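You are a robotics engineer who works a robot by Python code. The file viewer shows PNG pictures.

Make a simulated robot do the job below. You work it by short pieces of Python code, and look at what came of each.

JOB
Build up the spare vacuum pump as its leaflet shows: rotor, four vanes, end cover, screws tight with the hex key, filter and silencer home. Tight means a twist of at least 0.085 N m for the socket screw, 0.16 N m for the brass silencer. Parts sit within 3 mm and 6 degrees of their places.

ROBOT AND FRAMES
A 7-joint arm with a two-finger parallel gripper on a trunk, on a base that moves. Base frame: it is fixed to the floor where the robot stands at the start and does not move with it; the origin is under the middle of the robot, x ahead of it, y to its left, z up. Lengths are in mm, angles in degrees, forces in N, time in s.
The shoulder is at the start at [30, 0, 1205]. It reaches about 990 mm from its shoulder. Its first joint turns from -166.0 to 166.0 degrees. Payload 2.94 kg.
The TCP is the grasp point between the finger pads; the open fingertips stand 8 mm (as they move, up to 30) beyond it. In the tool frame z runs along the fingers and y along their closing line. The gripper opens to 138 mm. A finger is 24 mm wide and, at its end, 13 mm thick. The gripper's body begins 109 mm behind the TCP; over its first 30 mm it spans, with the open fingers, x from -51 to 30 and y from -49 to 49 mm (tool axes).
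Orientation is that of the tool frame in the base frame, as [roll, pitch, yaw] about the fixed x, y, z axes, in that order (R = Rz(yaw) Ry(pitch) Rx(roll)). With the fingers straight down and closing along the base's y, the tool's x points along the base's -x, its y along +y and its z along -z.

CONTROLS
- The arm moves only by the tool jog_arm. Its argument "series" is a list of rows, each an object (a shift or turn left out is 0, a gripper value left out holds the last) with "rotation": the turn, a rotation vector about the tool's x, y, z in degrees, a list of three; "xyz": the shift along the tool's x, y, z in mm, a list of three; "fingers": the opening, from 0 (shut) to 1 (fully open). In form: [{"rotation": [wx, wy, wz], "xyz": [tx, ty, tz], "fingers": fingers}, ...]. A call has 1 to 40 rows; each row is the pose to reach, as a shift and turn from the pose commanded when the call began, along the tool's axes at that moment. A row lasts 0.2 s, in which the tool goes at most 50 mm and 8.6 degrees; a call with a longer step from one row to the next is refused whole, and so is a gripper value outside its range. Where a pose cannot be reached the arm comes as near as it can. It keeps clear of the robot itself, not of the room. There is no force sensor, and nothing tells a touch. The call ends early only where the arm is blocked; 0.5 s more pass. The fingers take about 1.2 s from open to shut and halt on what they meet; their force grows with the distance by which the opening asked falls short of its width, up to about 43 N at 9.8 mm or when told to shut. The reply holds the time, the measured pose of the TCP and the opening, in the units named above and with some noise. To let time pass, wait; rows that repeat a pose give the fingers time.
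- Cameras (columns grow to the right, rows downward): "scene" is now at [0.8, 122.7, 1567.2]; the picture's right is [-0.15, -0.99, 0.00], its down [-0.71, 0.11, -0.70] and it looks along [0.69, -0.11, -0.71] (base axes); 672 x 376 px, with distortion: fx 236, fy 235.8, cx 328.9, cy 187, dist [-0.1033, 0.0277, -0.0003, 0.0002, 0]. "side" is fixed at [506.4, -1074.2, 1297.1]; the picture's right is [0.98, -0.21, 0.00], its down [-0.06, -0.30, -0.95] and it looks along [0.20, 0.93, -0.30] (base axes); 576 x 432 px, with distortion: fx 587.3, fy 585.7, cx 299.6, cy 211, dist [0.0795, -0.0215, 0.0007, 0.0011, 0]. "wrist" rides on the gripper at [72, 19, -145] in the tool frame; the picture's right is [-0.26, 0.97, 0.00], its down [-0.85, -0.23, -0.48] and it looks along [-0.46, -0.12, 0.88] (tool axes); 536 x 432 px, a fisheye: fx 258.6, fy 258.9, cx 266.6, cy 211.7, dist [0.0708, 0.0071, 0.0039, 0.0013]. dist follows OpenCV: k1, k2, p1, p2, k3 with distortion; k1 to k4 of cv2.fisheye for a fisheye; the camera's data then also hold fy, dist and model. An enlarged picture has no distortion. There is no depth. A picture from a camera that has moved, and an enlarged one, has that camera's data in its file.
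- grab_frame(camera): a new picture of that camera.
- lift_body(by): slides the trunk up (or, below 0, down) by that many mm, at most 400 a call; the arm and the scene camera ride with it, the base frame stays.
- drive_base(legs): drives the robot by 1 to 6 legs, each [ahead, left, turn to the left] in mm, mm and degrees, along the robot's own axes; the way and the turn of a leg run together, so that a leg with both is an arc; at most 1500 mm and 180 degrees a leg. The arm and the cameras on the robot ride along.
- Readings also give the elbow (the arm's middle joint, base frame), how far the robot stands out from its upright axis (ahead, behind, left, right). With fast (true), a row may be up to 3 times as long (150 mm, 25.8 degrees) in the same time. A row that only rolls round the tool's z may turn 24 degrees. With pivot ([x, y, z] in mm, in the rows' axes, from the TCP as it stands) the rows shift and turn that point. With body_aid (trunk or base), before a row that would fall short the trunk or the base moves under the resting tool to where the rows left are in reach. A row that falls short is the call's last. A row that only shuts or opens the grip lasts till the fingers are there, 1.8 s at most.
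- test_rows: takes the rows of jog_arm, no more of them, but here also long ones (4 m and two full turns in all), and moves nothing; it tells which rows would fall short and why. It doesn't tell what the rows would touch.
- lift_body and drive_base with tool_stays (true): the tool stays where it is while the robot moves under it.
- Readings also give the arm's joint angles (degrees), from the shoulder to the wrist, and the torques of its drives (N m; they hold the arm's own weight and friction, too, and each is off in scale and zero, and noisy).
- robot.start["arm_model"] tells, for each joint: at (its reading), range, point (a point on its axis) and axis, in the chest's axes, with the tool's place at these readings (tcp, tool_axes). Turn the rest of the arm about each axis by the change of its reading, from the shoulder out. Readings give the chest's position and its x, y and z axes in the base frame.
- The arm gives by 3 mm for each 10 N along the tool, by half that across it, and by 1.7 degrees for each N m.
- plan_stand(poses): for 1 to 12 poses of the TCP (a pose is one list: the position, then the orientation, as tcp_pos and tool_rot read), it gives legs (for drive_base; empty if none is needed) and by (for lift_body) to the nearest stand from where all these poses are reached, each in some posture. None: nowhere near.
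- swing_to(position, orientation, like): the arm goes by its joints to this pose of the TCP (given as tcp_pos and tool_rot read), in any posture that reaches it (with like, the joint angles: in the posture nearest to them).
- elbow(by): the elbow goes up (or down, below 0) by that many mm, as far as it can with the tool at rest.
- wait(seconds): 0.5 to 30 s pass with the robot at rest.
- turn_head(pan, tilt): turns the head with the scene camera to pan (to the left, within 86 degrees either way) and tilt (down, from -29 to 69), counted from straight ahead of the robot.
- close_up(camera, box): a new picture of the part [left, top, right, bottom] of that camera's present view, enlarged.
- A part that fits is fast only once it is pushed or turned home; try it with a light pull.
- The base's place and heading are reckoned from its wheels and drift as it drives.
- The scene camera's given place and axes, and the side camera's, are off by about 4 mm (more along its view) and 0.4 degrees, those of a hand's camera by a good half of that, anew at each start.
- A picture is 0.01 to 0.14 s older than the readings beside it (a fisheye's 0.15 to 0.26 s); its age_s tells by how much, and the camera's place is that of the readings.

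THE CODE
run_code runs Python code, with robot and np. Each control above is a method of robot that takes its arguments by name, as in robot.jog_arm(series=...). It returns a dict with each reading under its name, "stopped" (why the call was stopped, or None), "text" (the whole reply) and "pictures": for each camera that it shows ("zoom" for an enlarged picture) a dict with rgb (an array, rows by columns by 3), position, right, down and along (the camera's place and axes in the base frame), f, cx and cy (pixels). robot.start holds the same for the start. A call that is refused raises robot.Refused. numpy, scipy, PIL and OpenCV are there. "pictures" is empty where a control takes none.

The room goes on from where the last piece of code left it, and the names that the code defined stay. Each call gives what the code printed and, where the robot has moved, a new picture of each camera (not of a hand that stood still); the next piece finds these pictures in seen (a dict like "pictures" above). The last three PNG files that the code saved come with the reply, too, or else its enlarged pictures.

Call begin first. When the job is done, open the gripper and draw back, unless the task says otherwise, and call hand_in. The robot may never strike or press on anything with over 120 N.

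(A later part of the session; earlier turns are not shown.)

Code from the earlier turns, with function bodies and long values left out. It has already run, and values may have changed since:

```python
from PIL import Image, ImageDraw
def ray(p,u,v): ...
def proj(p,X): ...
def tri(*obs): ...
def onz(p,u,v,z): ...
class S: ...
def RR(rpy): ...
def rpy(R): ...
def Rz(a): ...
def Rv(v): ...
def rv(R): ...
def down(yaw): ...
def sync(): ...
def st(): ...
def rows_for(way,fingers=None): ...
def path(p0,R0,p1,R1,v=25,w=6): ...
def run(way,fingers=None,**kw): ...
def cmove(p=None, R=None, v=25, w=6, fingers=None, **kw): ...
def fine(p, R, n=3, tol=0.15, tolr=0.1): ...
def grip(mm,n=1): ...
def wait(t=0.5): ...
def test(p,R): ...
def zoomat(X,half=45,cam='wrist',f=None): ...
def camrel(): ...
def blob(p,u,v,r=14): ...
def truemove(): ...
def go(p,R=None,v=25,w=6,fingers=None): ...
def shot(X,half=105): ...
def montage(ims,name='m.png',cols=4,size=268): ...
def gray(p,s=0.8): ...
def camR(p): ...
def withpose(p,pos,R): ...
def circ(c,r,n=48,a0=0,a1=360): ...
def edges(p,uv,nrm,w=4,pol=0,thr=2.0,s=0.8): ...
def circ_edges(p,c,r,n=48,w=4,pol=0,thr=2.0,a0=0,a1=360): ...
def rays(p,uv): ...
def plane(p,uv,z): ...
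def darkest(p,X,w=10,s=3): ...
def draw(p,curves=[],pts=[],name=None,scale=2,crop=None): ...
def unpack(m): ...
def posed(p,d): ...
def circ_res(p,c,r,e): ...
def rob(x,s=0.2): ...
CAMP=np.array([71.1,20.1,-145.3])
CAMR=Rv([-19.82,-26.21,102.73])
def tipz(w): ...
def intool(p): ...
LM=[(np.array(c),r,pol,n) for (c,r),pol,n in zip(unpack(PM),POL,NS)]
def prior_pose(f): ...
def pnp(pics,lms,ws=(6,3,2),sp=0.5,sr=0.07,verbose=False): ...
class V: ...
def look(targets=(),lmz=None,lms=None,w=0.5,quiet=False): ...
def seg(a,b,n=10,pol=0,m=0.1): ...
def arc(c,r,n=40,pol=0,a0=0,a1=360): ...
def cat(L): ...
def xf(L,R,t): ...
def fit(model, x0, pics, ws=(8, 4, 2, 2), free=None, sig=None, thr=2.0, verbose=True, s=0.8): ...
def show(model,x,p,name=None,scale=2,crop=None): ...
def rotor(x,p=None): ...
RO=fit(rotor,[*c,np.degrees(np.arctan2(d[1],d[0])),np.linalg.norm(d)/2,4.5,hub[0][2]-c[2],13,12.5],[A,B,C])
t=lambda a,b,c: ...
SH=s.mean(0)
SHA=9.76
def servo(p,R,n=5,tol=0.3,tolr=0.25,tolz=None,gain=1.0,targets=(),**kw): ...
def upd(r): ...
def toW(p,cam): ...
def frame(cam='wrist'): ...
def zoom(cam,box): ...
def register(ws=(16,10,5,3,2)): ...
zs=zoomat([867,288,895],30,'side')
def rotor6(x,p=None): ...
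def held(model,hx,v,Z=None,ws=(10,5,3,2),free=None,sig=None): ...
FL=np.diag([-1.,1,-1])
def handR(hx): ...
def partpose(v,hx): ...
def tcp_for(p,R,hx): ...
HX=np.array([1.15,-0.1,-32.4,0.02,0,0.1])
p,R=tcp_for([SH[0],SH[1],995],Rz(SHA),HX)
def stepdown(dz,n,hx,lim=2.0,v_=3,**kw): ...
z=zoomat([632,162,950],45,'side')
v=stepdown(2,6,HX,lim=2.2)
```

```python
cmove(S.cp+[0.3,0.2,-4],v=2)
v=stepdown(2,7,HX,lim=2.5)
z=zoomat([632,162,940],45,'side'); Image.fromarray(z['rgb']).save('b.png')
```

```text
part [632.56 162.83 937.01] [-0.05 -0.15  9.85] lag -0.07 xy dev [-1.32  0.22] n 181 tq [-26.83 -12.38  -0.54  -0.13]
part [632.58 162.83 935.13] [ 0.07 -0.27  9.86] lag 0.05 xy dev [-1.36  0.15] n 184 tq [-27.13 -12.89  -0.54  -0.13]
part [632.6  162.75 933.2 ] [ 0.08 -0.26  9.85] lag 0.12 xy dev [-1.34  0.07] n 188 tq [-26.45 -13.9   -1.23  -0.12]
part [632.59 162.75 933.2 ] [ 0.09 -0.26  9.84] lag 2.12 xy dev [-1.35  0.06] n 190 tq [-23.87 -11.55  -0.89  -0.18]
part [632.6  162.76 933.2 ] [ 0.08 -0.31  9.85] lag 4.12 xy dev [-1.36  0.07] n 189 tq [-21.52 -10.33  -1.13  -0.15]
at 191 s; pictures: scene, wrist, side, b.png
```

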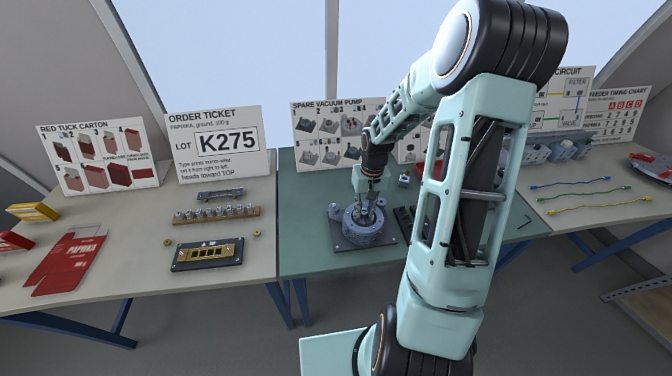

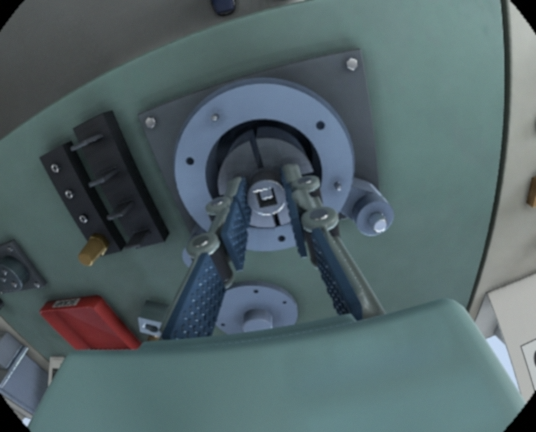

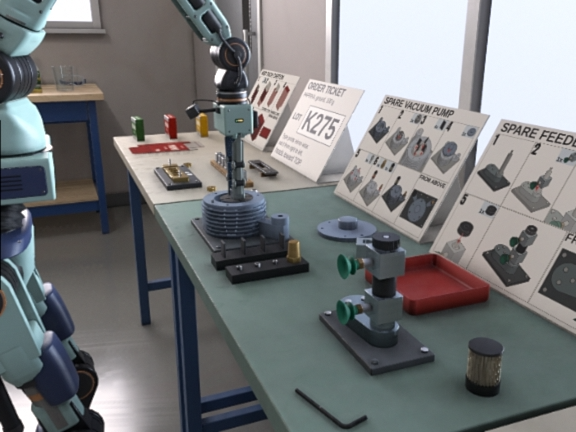

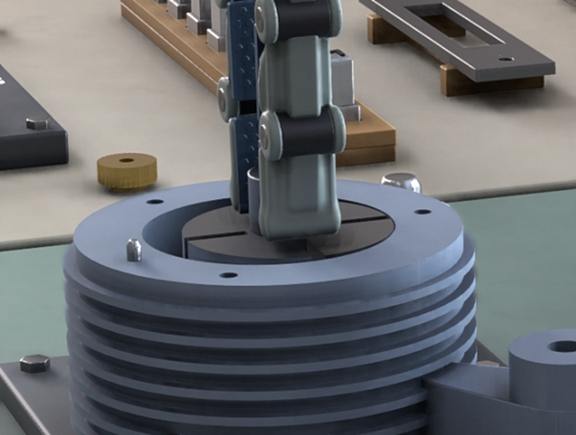

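```python
cmove(S.cp+[-0.5,0,3.5],v=3); grip(48); go(S.cp+[0,0,50],v=12); grip(138)
v=look([([632,162,935],60)])
RI=fit(rotor,[632.4,162.5,933.2,9.8,*RO[4:]],v.Z,free=[0,1,2,3]); show(rotor,RI,v.Z[0],'b.png')
go([640,-30,1030],down(10))
VV=[]
for p,yaw in [([650,-30,985],10),([650,-50,985],-80),([650,-10,985],95)]:
    go(np.array(p)+[0,0,30],down(yaw),w=8); go(p); VV.append(look([([650,-12,885],75),([655,-70,885],75)]))
montage([v.Z[j]['rgb'] for j in range(2) for v in VV],'a.png',cols=3,size=536)
```

```text
look n 271 med 0.36 d [-0.79  0.28  0.22 -0.   -0.04  0.08] true tcp [ 632.31  162.59 1014.69] true-cmd [0.22 0.07 0.25] [0.09 0.09 0.19]
fit [632.72 162.77 933.24   9.98  36.29   4.54  20.19  13.13  12.58] n 174 / 176 med 0.33
look n 254 med 0.42 d [-1.02 -0.48 -0.5  -0.06  0.05  0.09] true tcp [649.72 -31.28 985.33] true-cmd [-0.28 -1.28  0.33] [-0.1   0.13 -0.05]
look n 22 med 0.39 d [-1.11 -1.16 -0.33 -0.09  0.09  0.  ] true tcp [647.47 -51.28 985.85] true-cmd [-2.53 -1.28  0.85] [ 0.05 -0.15  0.09]
look n 176 med 0.62 d [-1.17 -1.34  0.13 -0.04  0.07  0.06] true tcp [648.79 -11.74 984.33] true-cmd [-1.21 -1.74 -0.67] [-0.32 -0.06 -0.11]
at 211 s; pictures: scene, wrist, side, b.png, a.png
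```

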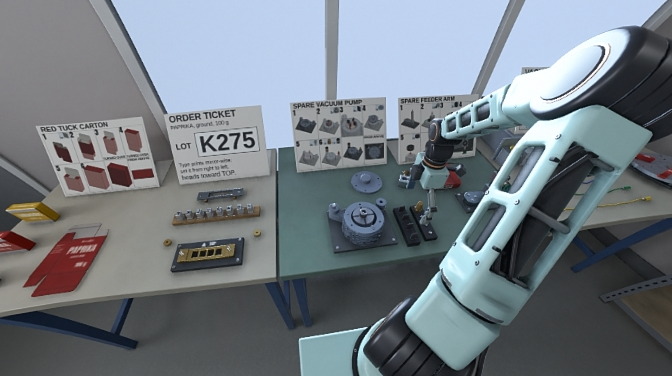

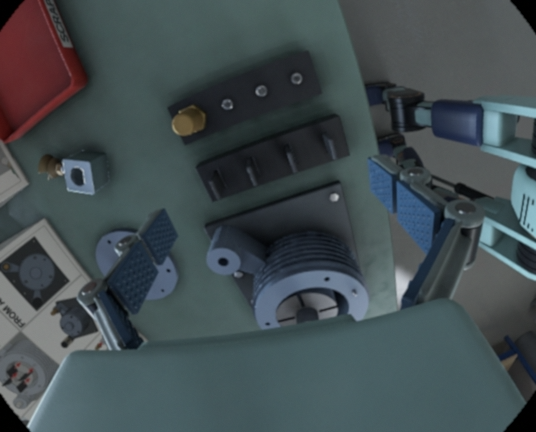

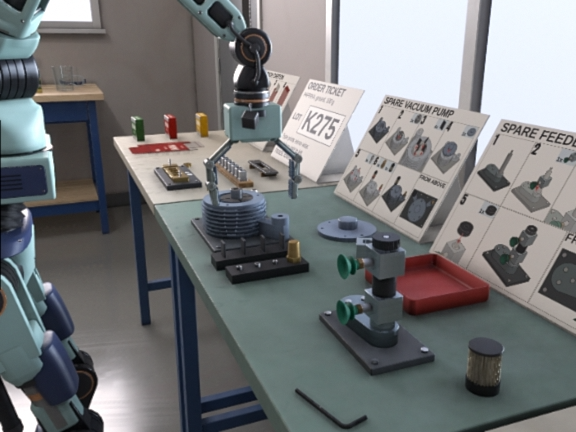

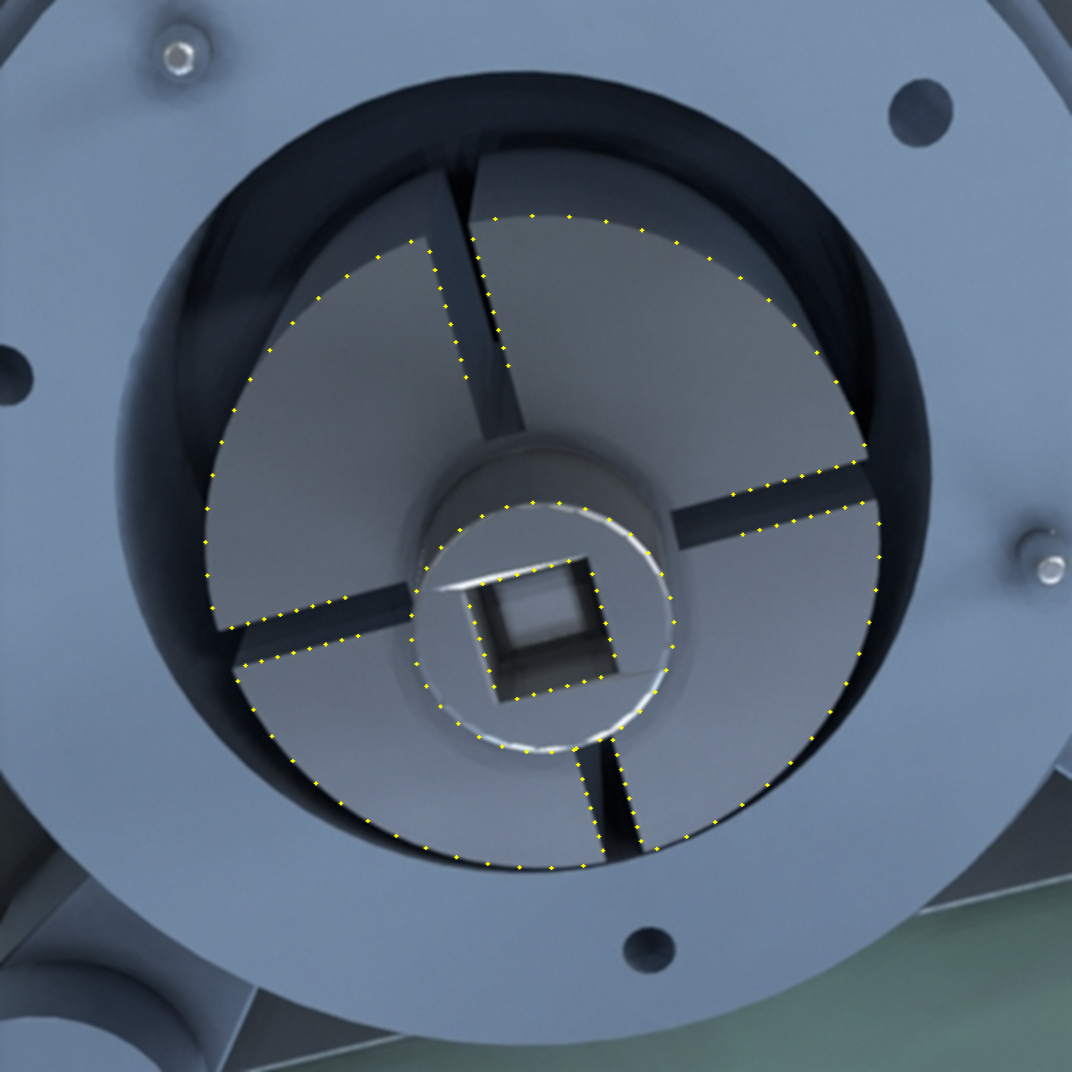

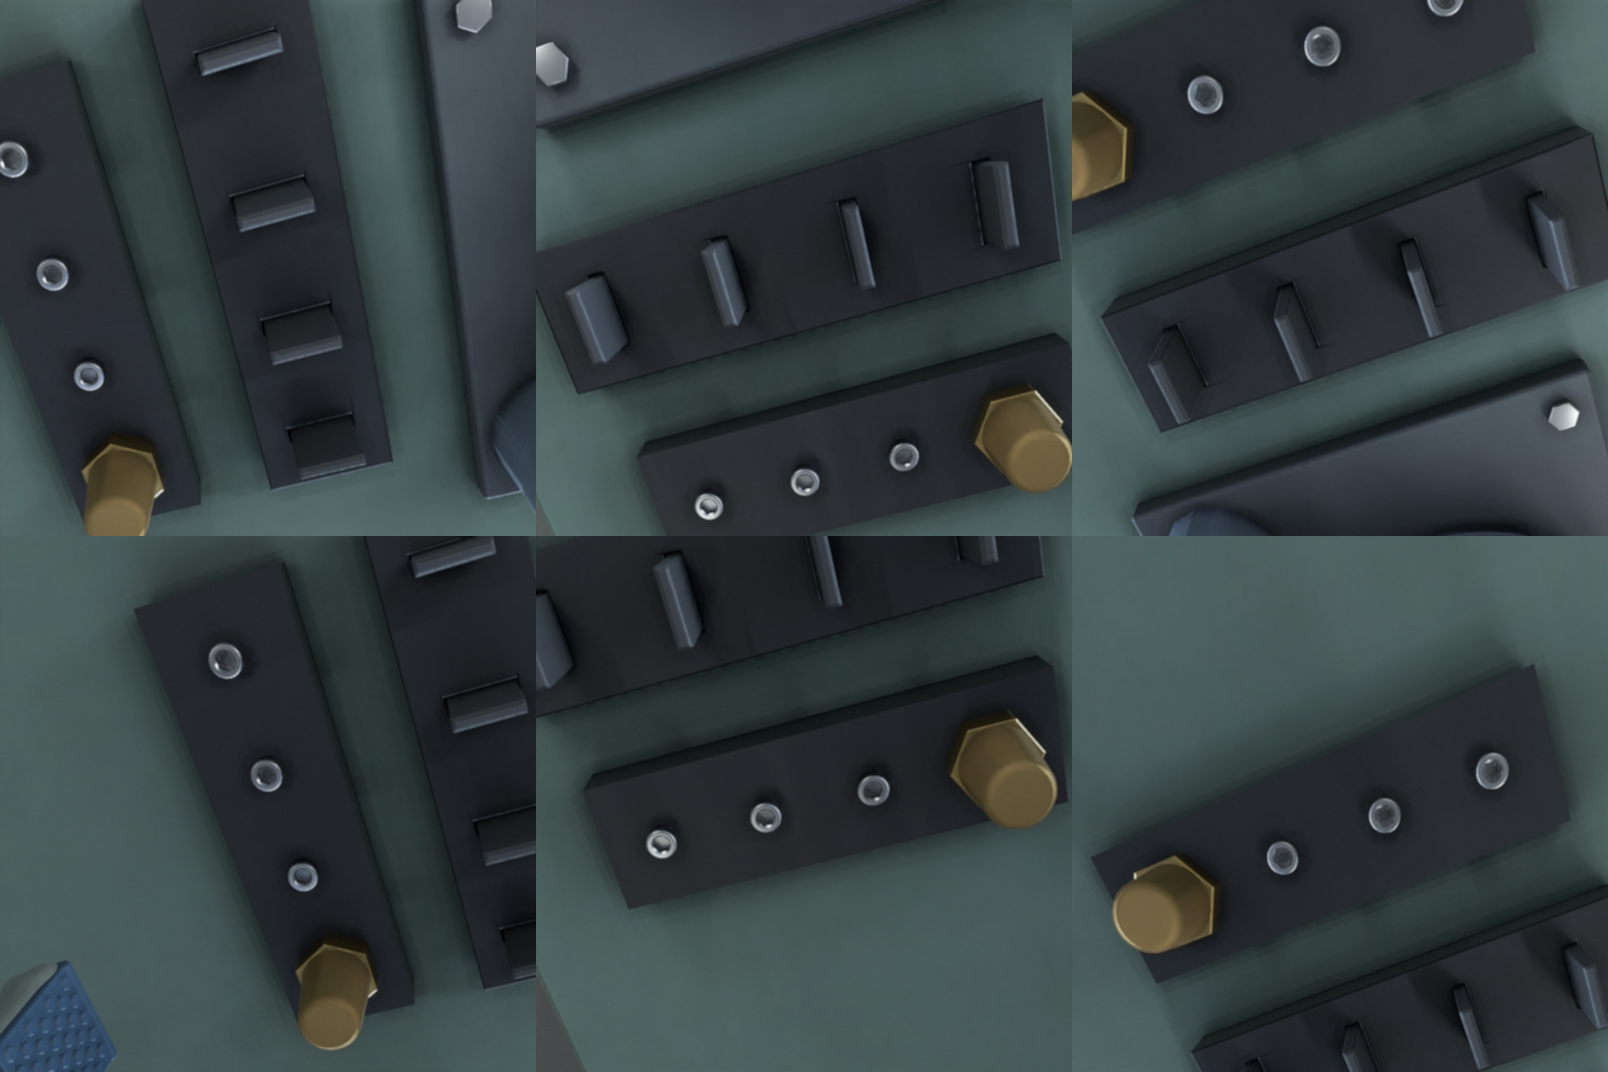

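```python
def bright(a,g=0.6,k=1.0): return (np.clip((a/255.)**g*k,0,1)*255).astype(np.uint8)
def stretch(a,lo=1,hi=99):
    l,h=np.percentile(a,[lo,hi]); return (np.clip((a-l)/(h-l),0,1)**0.8*255).astype(np.uint8)
for uv in [(505/2,435/2),(676/2,531/2),(410/2,601/2)]:
    X=plane(v.Z[0],uv,933.24)[0]; print(np.linalg.norm(X[:2]-RI[:2]))
A,B,C=[q.Z[0] for q in VV]
VT=[tri((A,240,57),(B,591-536,324),(C,1565-1072,247)),tri((A,276,217),(B,721-536,286),(C,1422-1072,294)),tri((A,307,350),(B,859-536,245),(C,1292-1072,343)),tri((A,333,467),(B,1003-536,205),(C,1169-1072,388))]
for t in VT: print(t)
A,B,C=[q.Z[1] for q in VV]
SC=[tri((A,225,661-536),(B,661-536,844-536),(C,1492-1072,771-536)),tri((A,266,775-536),(B,766-536,818-536),(C,1384-1072,816-536)),tri((A,303,877-536),(B,874-536,790-536),(C,1282-1072,858-536))]
for t in SC: print(t)
print('silencer top',tri((A,329,1022-536),(B,1022-536,795-536),(C,1147-1072,918-536)))
fs=frame('side')
z1=zoomat(VT[0][0]-[0,0,14],24,'side',fs); z2=zoomat(VT[2][0]-[-20,0,14],32,'side',fs)
v=look([(VT[1][0]-[0,0,10],40),(VT[3][0]-[0,0,10],40)])
montage([bright(z1['rgb']),bright(z2['rgb'])],'a.png',cols=2,size=576)
montage([stretch(z['rgb']) for z in v.Z],'b.png',cols=2,size=600)
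```

```text
14.670026097760454
14.893770718472934
14.885729026756717
(array([585.3 , -14.6 , 892.49]), array([0.84, 0.67, 1.45]))
(array([625.67,  -7.74, 892.61]), array([1.2 , 0.75, 1.09]))
(array([665.33,  -0.33, 893.42]), array([0.92, 0.63, 0.79]))
(array([704.43,   6.37, 895.63]), array([0.98, 0.65, 0.81]))
(array([607.45, -82.29, 871.94]), array([0.16, 0.11, 0.14]))
(array([642.21, -76.21, 871.89]), array([0.11, 0.12, 0.07]))
(array([677.04, -70.03, 871.72]), array([0.14, 0.08, 0.13]))
silencer top (array([714.64, -63.4 , 904.27]), array([0.29, 0.37, 0.2 ]))
look n 178 med 0.61 d [-1.26 -1.33  0.16 -0.02  0.06  0.06] true tcp [648.75 -11.7  984.44] true-cmd [-1.25 -1.7  -0.56] [-0.31 -0.07 -0.11]
at 211 s; pictures: scene, wrist, side, a.png, b.png
```

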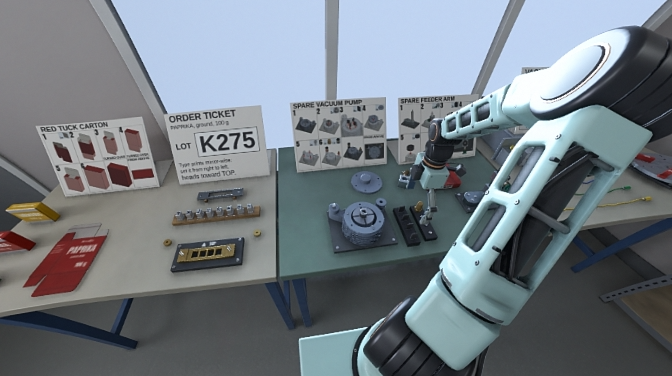

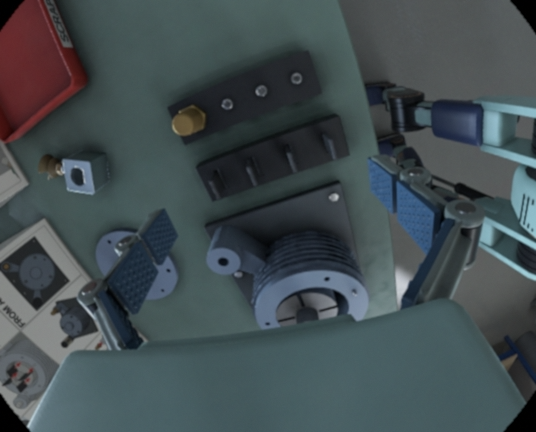

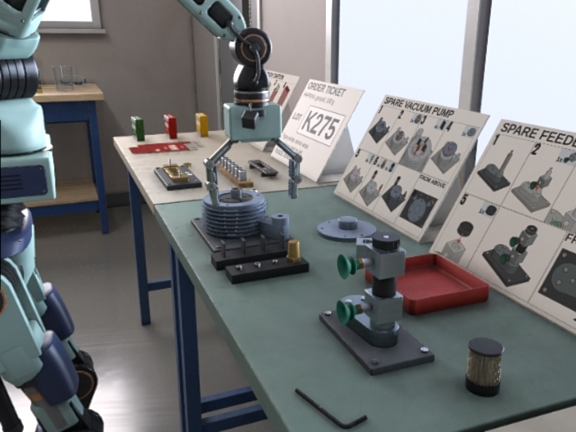

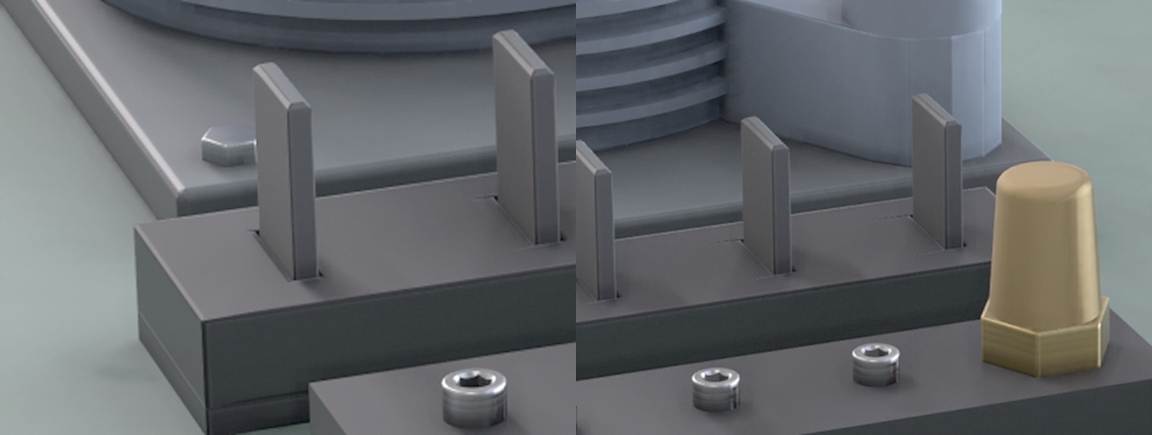

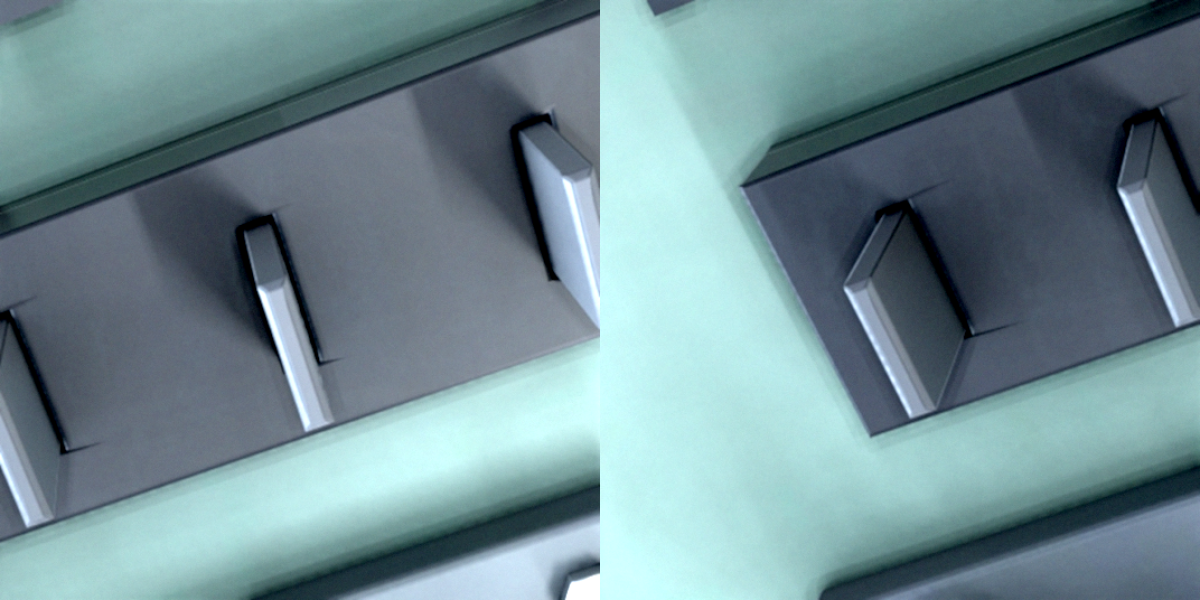

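```python
def box_edges(p,R,t,W,T,z0,z1,nv=10,top=True,bottom=False):
    # local x: width, y: thickness. returns edges visible from p
    c=R.T@(np.array(p['position'])-t); L=[]
    cs=[(W/2,-T/2),(W/2,T/2),(-W/2,T/2),(-W/2,-T/2)]; nn=[(1,0),(0,1),(-1,0),(0,-1)]
    vis=[np.dot(c[:2]-np.array(cs[i]),nn[i])>0 for i in range(4)]
    for i in range(4):
        a=cs[i]; b=cs[(i+1)%4]; n=10 if i%2 else 3
        l=[]
        if top: l.append(seg([*a,z1],[*b,z1],n,0,0.2))
        if bottom and vis[i]: l.append(seg([*a,z0],[*b,z0],n,0,0.2))
        L+=l
    return L,cs,vis
def vane(x,p):
    R=Rv([x[4],x[5],0])@Rz(x[3]); t=np.array(x[:3]); W,T=x[6],x[7]
    R0=Rz(vane.a); c=R0.T@(np.array(p['position'])-vane.t0)
    cs=[(W/2,-T/2),(W/2,T/2),(-W/2,T/2),(-W/2,-T/2)]; nn=[(1,0),(0,1),(-1,0),(0,-1)]
    vis=[np.dot(c[:2]-np.array(nn[i])*[10.4,2],nn[i])>0 for i in range(4)]; L=[]
    for i in range(4):
        a=cs[i]; b=cs[(i+1)%4]
        L.append(seg([*a,0],[*b,0],10 if i%2 else 3,0,0.2))
        if vis[i]!=vis[i-1]: L.append(seg([*a,-vane.len],[*a,0],10,0,0.1))
    return xf(L,R,t)
vane.len=24; VN=[]
pics=[q.Z[0] for q in VV]+v.Z
for i in range(4):
    vane.a=99.9; vane.t0=VT[i][0]
    x=fit(vane,[*VT[i][0][:2],892.3,99.9,0,0,20.7,3.9],pics,ws=(5,3,2,2),thr=0.6,sig=[2,2,2,2,1.5,1.5,1,.5],s=1.0); VN.append(x)
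ims=[]
for p in pics[1:]:
    im=None; q=dict(p); q['rgb']=stretch(p['rgb'])
    def allv(x,p):
        L=[]
        for i in range(4): vane.t0=VT[i][0]; L+=vane(VN[i],p)
        return L
    ims.append(show(allv,None,q))
montage(ims,'a.png',cols=2,size=700)
```

```text
fit [584.85 -14.57 894.92  99.42  -0.44  -0.89  21.18   3.89] n 136 / 230 med 0.64
fit [625.27  -7.38 896.23  97.88   0.28  -1.08  21.21   3.58] n 149 / 230 med 0.80
fit [664.64  -0.57 896.91 100.88   0.23  -0.12  20.98   4.06] n 185 / 230 med 0.70
fit [704.3    6.35 896.9  100.4   -0.09  -0.93  21.     3.98] n 171 / 230 med 0.66
at 211 s; pictures: a.png
```

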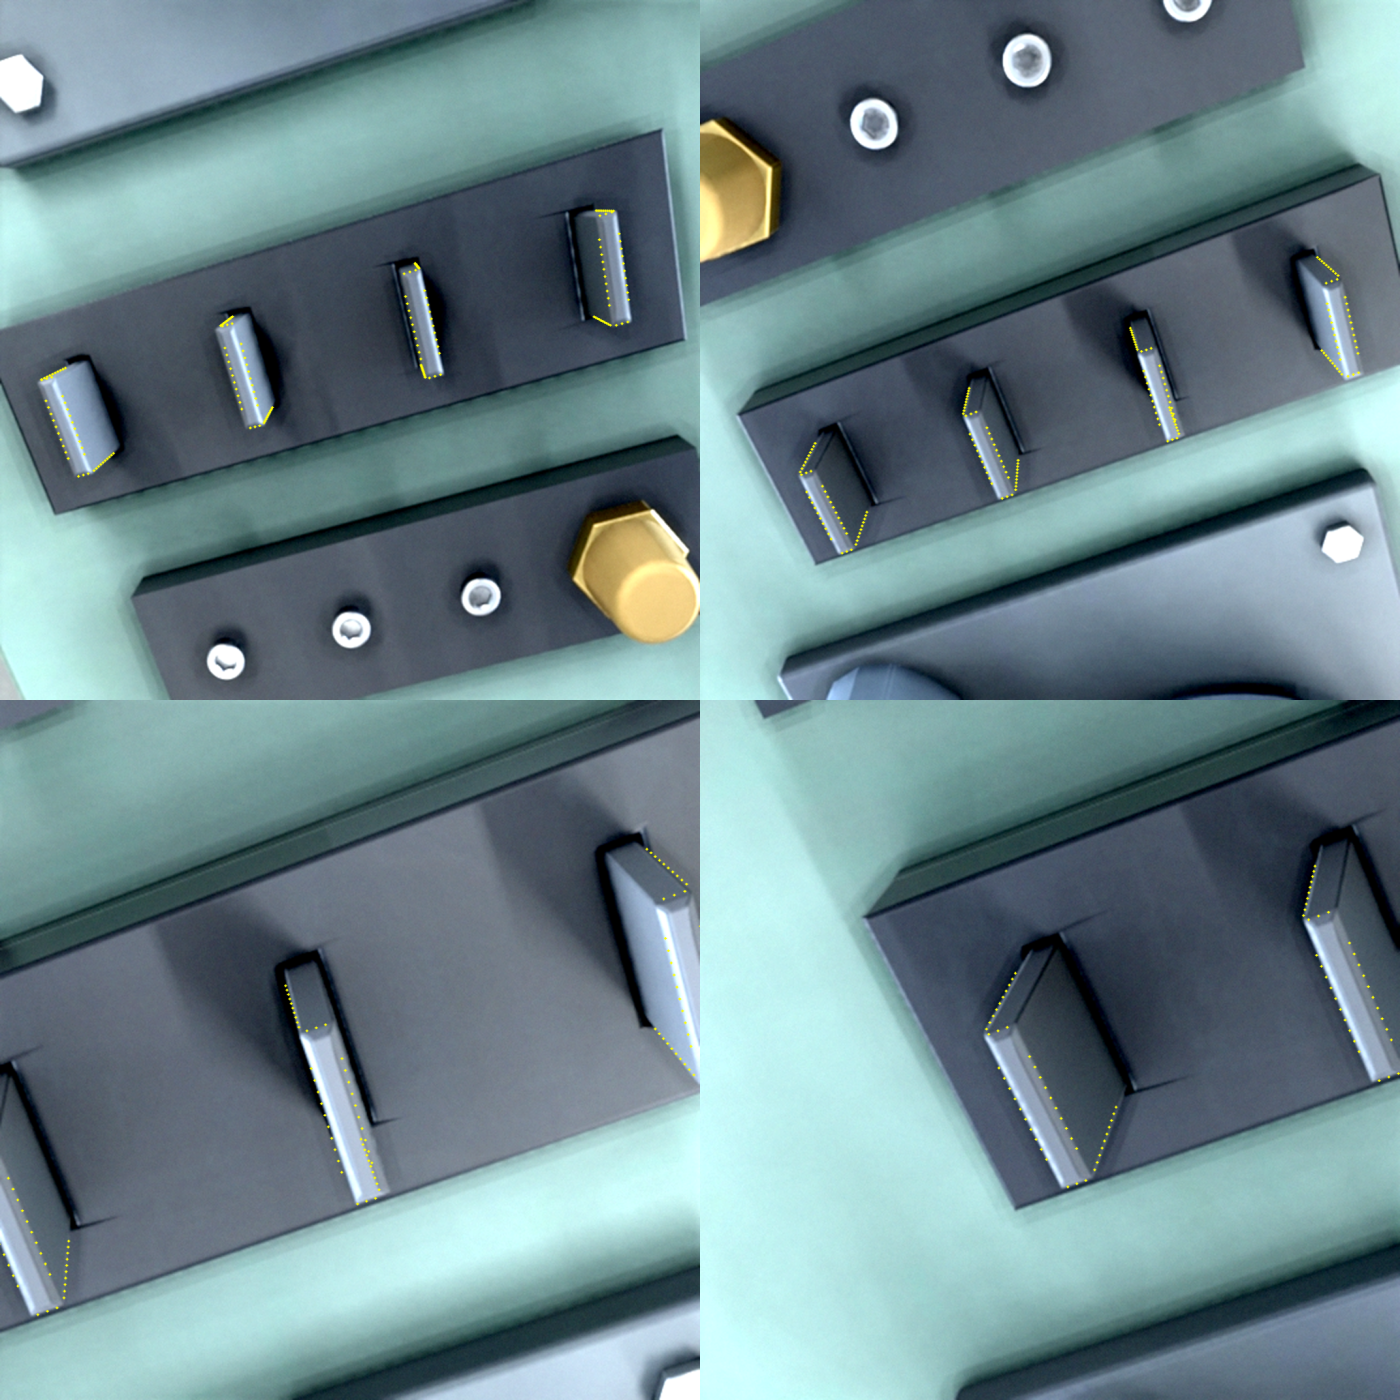

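```python
VN0=[np.array([584.9,-14.6,896.5]),np.array([625.2,-7.5,896.5]),np.array([664.7,-0.6,896.5]),np.array([704.3,6.35,896.5])]
S.Wt=S.Wt+np.array([-0.7,-0.5,0]); upd(S.r); S.cp=S.cp+np.array([-0.7,-0.5,0])
def fit_vane(i,v,ws=(10,5,3,2)):
    vane.a=99.9; vane.t0=VN0[i]; vane.len=22
    x=fit(vane,[*VN0[i],99.9,0,0,21,4],v.Z,ws=ws,free=[0,1,3],thr=0.5,s=1.2,sig=[1.5,1.5,1.5])
    return x
def vshow(x,p,name=None):
    q=dict(p); q['rgb']=stretch(p['rgb']); return show(vane,x,q,name)
def vane_approach(i,xo,yaw=100):
    R=down(yaw); p=VN0[i]-R@[xo,0,0]
    go([p[0],p[1],1000],R,w=8); grip(17); go([p[0],p[1],945],v=15)
    v=look([(VN0[i]-[0,0,8],40)]); x=fit_vane(i,v); rel=v.R.T@(x[:3]-v.p); print('rel',rel); ims=[vshow(x,v.Z[0])]
    e=v.R@[rel[0]-xo,rel[1],0]
    if np.linalg.norm(e)>4: print('too far off'); montage(ims,'a.png',1,700); return None
    go(S.cp+e+[0,0,913-v.p[2]],v=8)
    for k in range(3):
        v=look([(VN0[i]-[0,0,8],40)]); x=fit_vane(i,v); rel=v.R.T@(x[:3]-v.p); print('rel',rel)
        e=v.R@[rel[0]-xo,rel[1],0]
        if (abs(rel[1])<0.45 and abs(rel[0]-xo)<1) or k==2 or np.linalg.norm(e)>3: break
        go(S.cp+0.8*e)
    ims.append(vshow(x,v.Z[0])); montage(ims,'a.png',2,640)
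    return rel
rel=vane_approach(0,-3.0,100); st()
```

```text
look n 97 med 0.50 d [-0.07 -0.45 -0.2   0.03  0.02 -0.05] true tcp [583.91 -17.72 942.86] true-cmd [-1.51 -0.17 -2.14] [-0.14 -0.07  0.19]
fit [585.17 -14.14 896.5  100.8    0.     0.    21.     4.  ] n 42 / 46 med 0.54
rel [-3.42 -1.83 46.35]
look n 50 med 0.29 d [-1.29 -1.03 -0.46 -0.02  0.04  0.03] true tcp [584.4  -17.28 914.56] true-cmd [-2.75 -0.47 -0.59] [-0.05 -0.01  0.15]
fit [585.05 -14.14 896.5  100.16   0.     0.    21.     4.  ] n 44 / 46 med 0.79
rel [-3.   -1.19 18.05]
look n 50 med 0.28 d [-0.9  -0.92 -0.16  0.    0.02  0.01] true tcp [585.53 -17.53 914.64] true-cmd [-2.56 -0.88 -0.5 ] [-0.08 -0.04  0.25]
fit [585.17 -14.42 896.5  100.28   0.     0.    21.     4.  ] n 43 / 46 med 0.77
rel [-3.15 -0.19 18.14]
p [587.03 -15.98 914.8 ] tilt/yaw [  0.01  -0.16 100.23] g 16.5 q [ 58.5  38.4  29.6 118.2 -35.3  32.1 -93.7] | p-cmd [-1.06  0.67 -0.34] rot-cmd [ 0.12 -0.08  0.23] stopped None
at 218 s; pictures: scene, wrist, side, a.png
```

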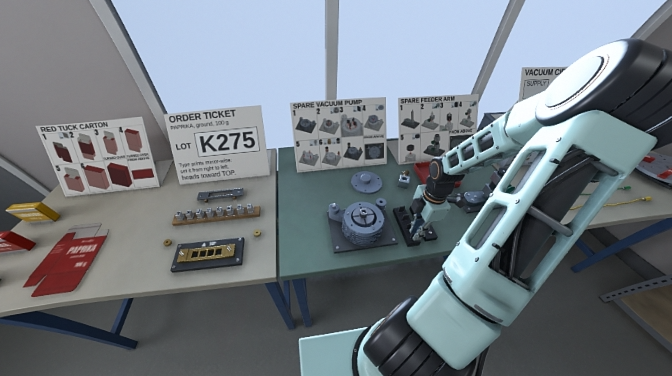

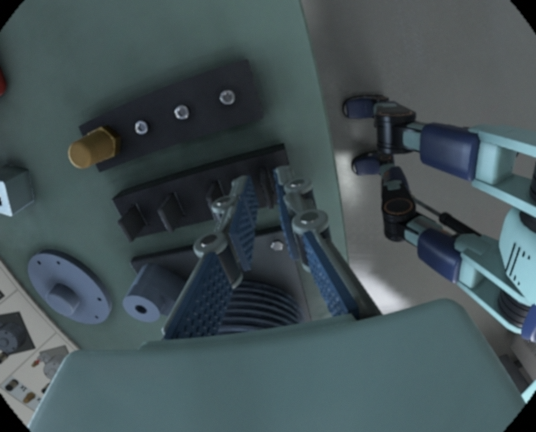

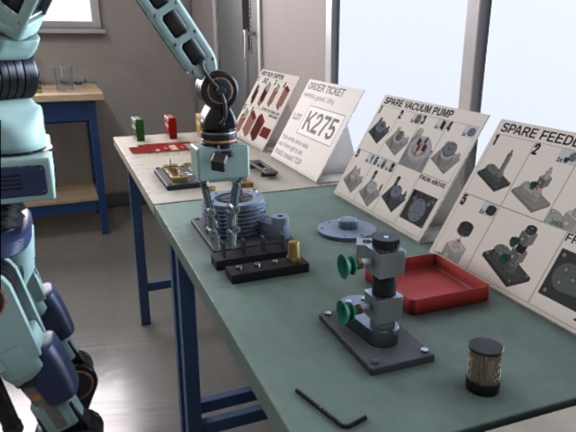

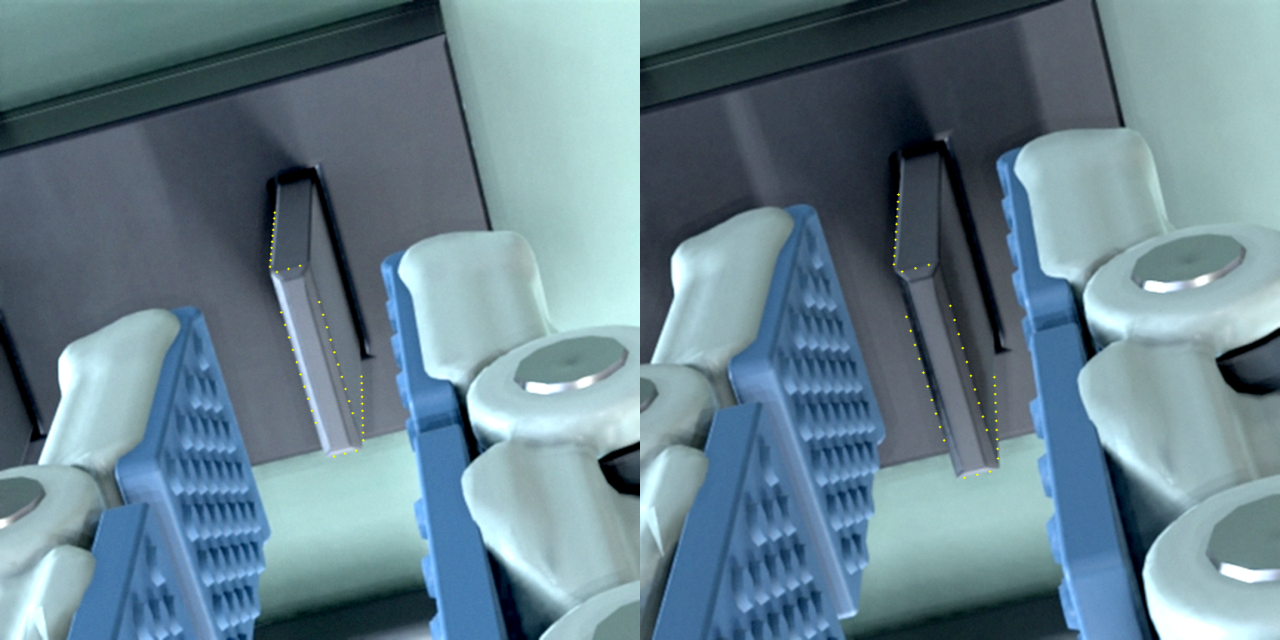

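```python
grip(8); grip(0); print('g',S.g)
go(S.cp+[0,0,20],v=6); go(S.cp+[0,0,110],v=20); st()
RC=np.array([RI[0],RI[1],0]); RA=RI[3]
def slot(j,r=25.5,z=933.24): a=np.radians(RA+90*j); return RC+[r*np.cos(a),r*np.sin(a),z]
R=down(RA); p=slot(2)-R@[rel[0],0,0]
go([p[0],p[1],1030],R,w=8); go([p[0],p[1],1004],v=10)
v=look([(S.p-[0,0,45],45)]); 
zs=zoomat(S.p-[0,0,50],36,'side')
HV=np.array([-rel[0],0,-rel[2],0,0,0,21,4]); vane.a=0; vane.t0=HV[:3]; vane.len=41.3
pic=withpose(v.Z[0],FL@CAMP,FL@CAMR); vshow(HV,pic,'a.png'); Image.fromarray(bright(zs['rgb'])).save('b.png')
```

```text
g 4.1
p [ 588.63  -16.38 1045.1 ] tilt/yaw [  0.01  -0.16 100.23] g 4.1 q [  68.3   23.8   41.4  114.8  -20.8   48.7 -105.5] | p-cmd [ 0.54  0.27 -0.04] rot-cmd [ 0.12 -0.08  0.23] stopped None
look n 175 med 0.43 d [-1.    0.8   0.33 -0.02  0.06  0.12] true tcp [ 602.56  157.44 1003.33] true-cmd [-1.95 -0.37 -0.67] [-0.02  0.15  0.04]
at 227 s; pictures: scene, wrist, side, a.png, b.png
```

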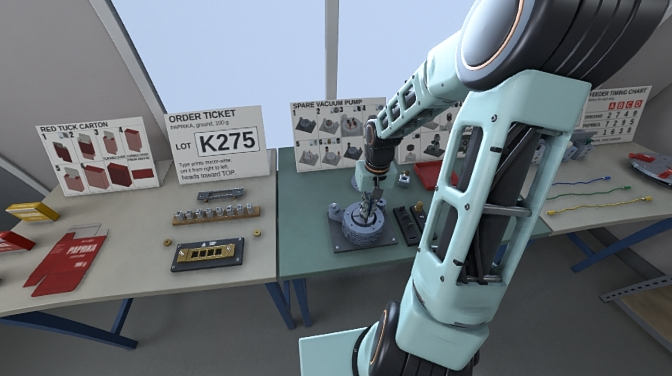

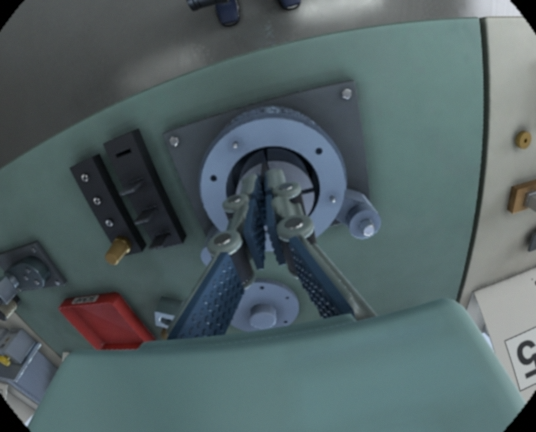

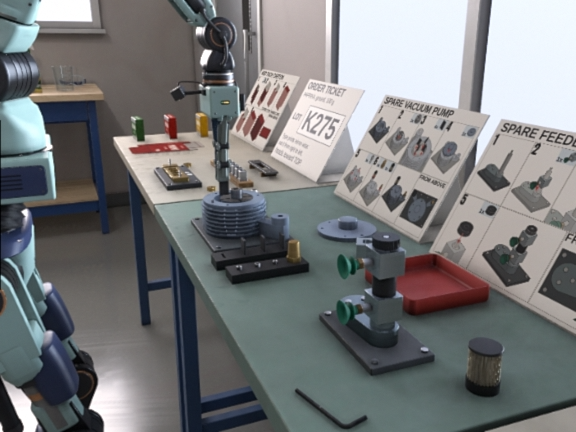

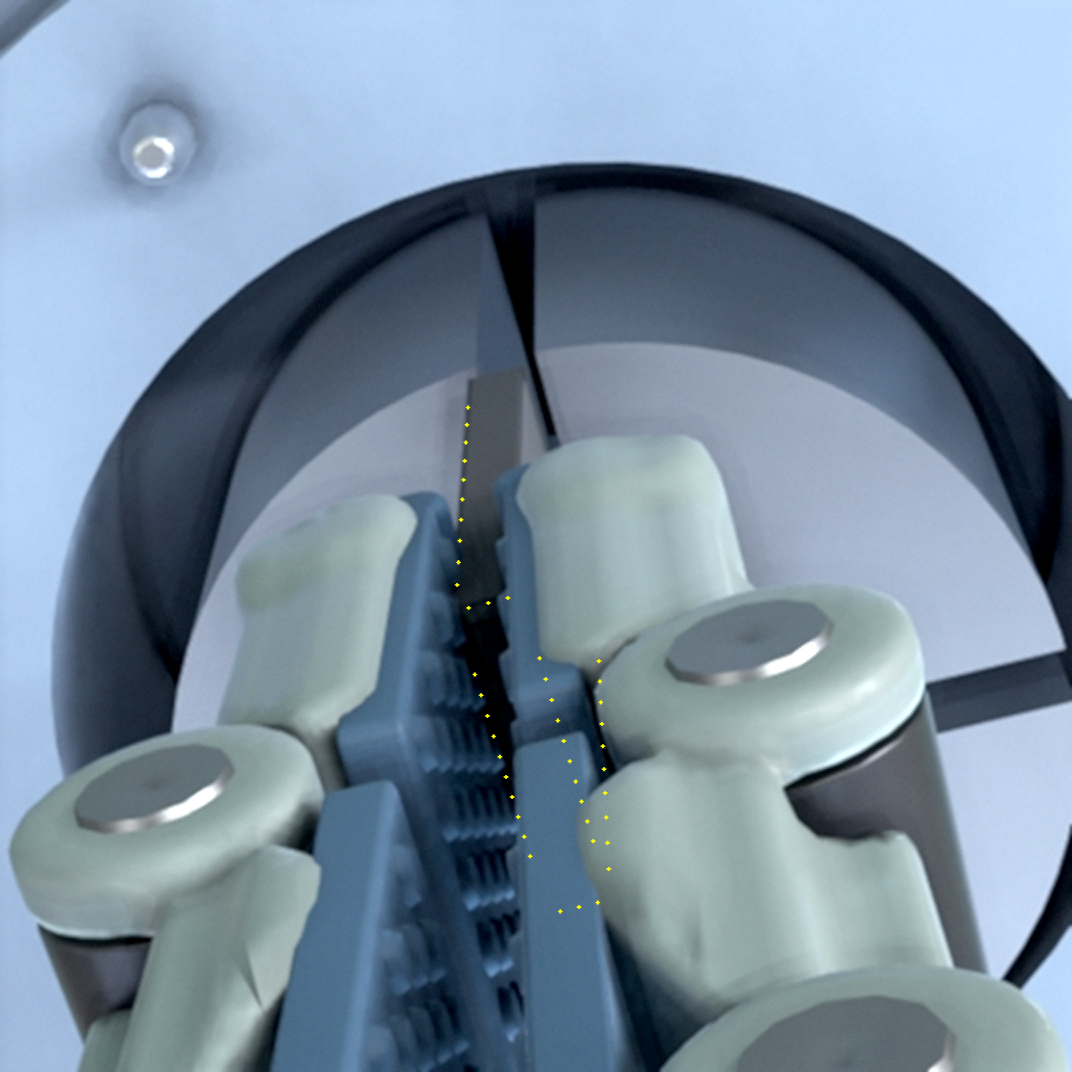

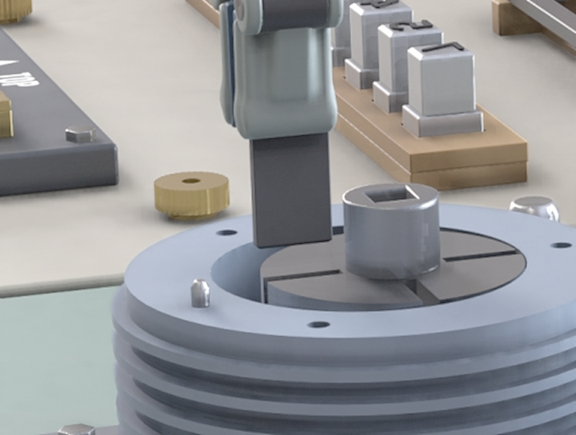

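```python
zs1=zoomat([650,160,925],70,'side')
d,n,med=pnp([zs1],LM[:2],ws=(8,5),sp=4,sr=0.4); print(d,n,med)
q=posed(zs1,d); d2,n,med=pnp([q],LM,ws=(3,2,1),sp=4,sr=0.4); print(d2,n,med); q=posed(q,d2)
SIDEP=q['position'].copy(); SIDER=camR(q)
draw(q,[circ(c,r) for c,r,_,_ in LM]+[circ([RI[0],RI[1],RI[2]+20.2],13.1),circ(RI[:3],36.3)],name='b.png')
def sidezoom(X,half):
    f=withpose(frame('side'),SIDEP,SIDER); return withpose(zoomat(X,half,'side',f),SIDEP,SIDER)
def vlow(x,p):   # pose of the middle of the lower chamfer line; x: width
    R=Rv([x[4],x[5],0])@Rz(x[3]); t=np.array(x[:3]); W,T=21,4
    c=Rz(vlow.a).T@(np.array(p['position'])-vlow.t0); L=[]
    sx=np.sign(c[0]); sy=np.sign(c[1])
    if np.linalg.norm(c)>600:
        for a in [(sx*W/2,-sy*T/2),(-sx*W/2,sy*T/2)]: L.append(seg([*a,0],[*a,24],12,0,0.05))
        L.append(seg([-W/2+1,sy*T/2*0.6,-0.9],[W/2-1,sy*T/2*0.6,-0.9],10,0,0.1))
    else:
        L.append(seg([sx*W/2,-sy*T/2,0],[sx*W/2,-sy*T/2,26],14,0,0.05))
        L.append(seg([sx*W/2,sy*T/2,0],[sx*W/2,sy*T/2,10],6,0,0.05))
        L.append(seg([sx*W/2,-T/2,0],[sx*W/2,T/2,0],4,0,0.2))
    return xf(L,R,t)
def meas_vane(v,hx,show_=True,side=True):
    t,R=partpose(v,hx); a=rv(R)[2]; vlow.a=a; vlow.t0=t
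    pics=[v.Z[0]]+([sidezoom(t+[0,0,10],30)] if side else [])
    x=fit(vlow,[*t,a,0,0],pics,ws=(6,3,2),free=[0,1,2,4,5],thr=1,sig=[1,1,1,1,1])
    if show_:
        ims=[]
        for p in pics: q=dict(p); q['rgb']=stretch(p['rgb']); ims.append(show(vlow,x,q,crop=(0,50,536,435)))
        montage(ims,'a.png',2,700)
    Rh=v.R@FL; h=np.concatenate([Rh.T@(x[:3]-v.p),[0],(Rh.T@rv(Rv([x[4],x[5],0])@Rz(x[3])@Rh.T))[:2]]); print('in hand',h)
    return x,h
HV=np.array([-rel[0],0,-rel[2]-41.3,0,0,0])
x,h=meas_vane(v,HV)
```

```text
[-0.06 -1.36 -0.48 -0.12 -0.04 -0.02] 129 0.25567517193683165
[-1.08 -8.81 -0.56  0.15  0.13 -0.05] 229 0.27308102351971697
fit [605.15 157.89 942.86  10.02   0.2    0.1 ] n 55 / 58 med 0.17
in hand [  2.79  -0.01 -60.47   0.     0.21  -0.09]
at 227 s; pictures: b.png, a.png
```

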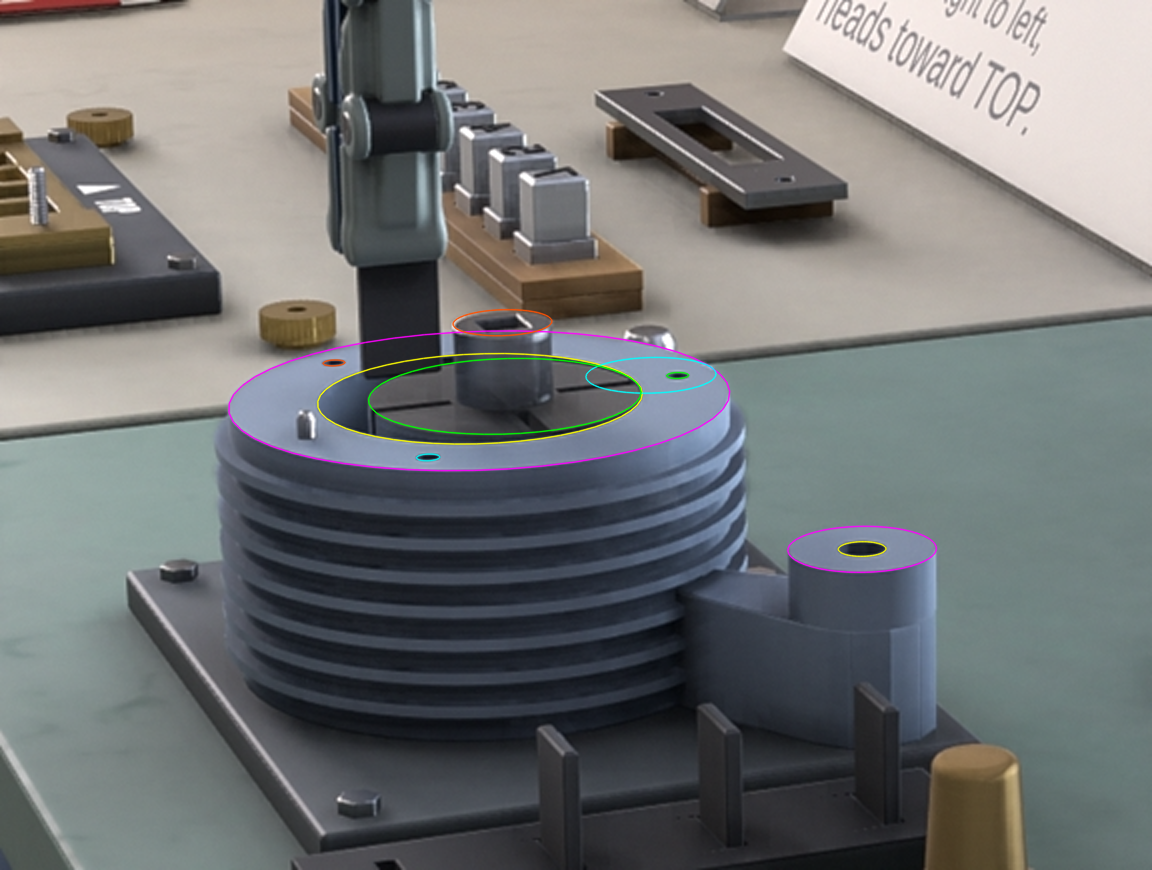

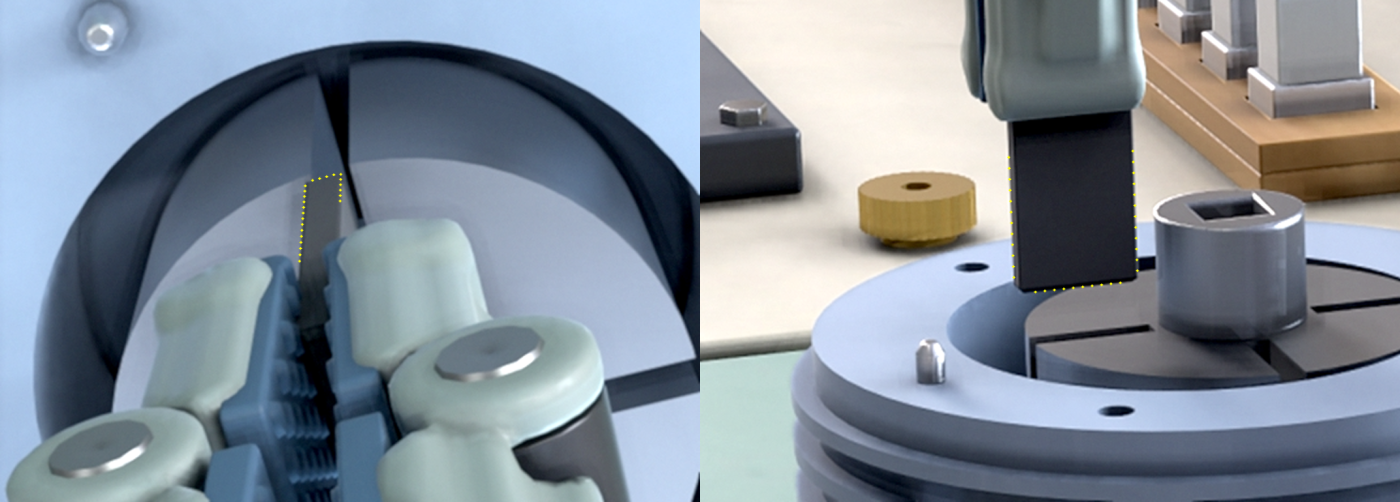

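```python
HV=np.array([h[0],h[1],h[2],0,0,0])
p,R=tcp_for(slot(2,25.7,936.5),Rz(RA),HV)
go(S.cp+(p-v.p),R,v=5); v=servo(p,R,n=4,tol=0.4,tolz=1.2,tolr=0.5,gain=0.7)
v=stepdown(2.5,4,HV,lim=2.5)
Image.fromarray(sidezoom(slot(2),30)['rgb']).save('b.png')
```

```text
servo 0 e [-0.23 -0.84 -0.69] er [ 0.01 -0.16 -0.04] n 184 med 0.44 cmd-tgt [1.95 0.37 0.67]
 servo 1 e [-0.21 -0.87  0.28] er [ 0.04 -0.16 -0.05] n 187 med 0.46 cmd-tgt [ 1.79 -0.22  0.18]
 servo 2 e [-0.29  0.09 -0.76] er [ 0.05 -0.16 -0.06] n 183 med 0.44 cmd-tgt [ 1.65 -0.83  0.38]
part [608.51 158.21 934.12] [-0.03  0.16 10.04] lag -0.61 xy dev [-0.39  0.77] n 184 tq [-18.08  -8.19   0.09  -0.14]
part [608.12 158.12 933.02] [-0.03  0.14 10.03] lag 0.79 xy dev [-0.79  0.68] n 177 tq [-16.91  -7.95  -0.18  -0.15]
part [607.89 158.14 929.52] [-0.01  0.06 10.04] lag -0.21 xy dev [-1.1   0.66] n 176 tq [-17.98  -9.52  -0.16  -0.14]
part [607.89 158.16 926.46] [-0.03  0.08 10.06] lag -0.76 xy dev [-1.09  0.7 ] n 170 tq [-18.85 -10.14  -0.79  -0.13]
at 234 s; pictures: scene, wrist, side, b.png
```

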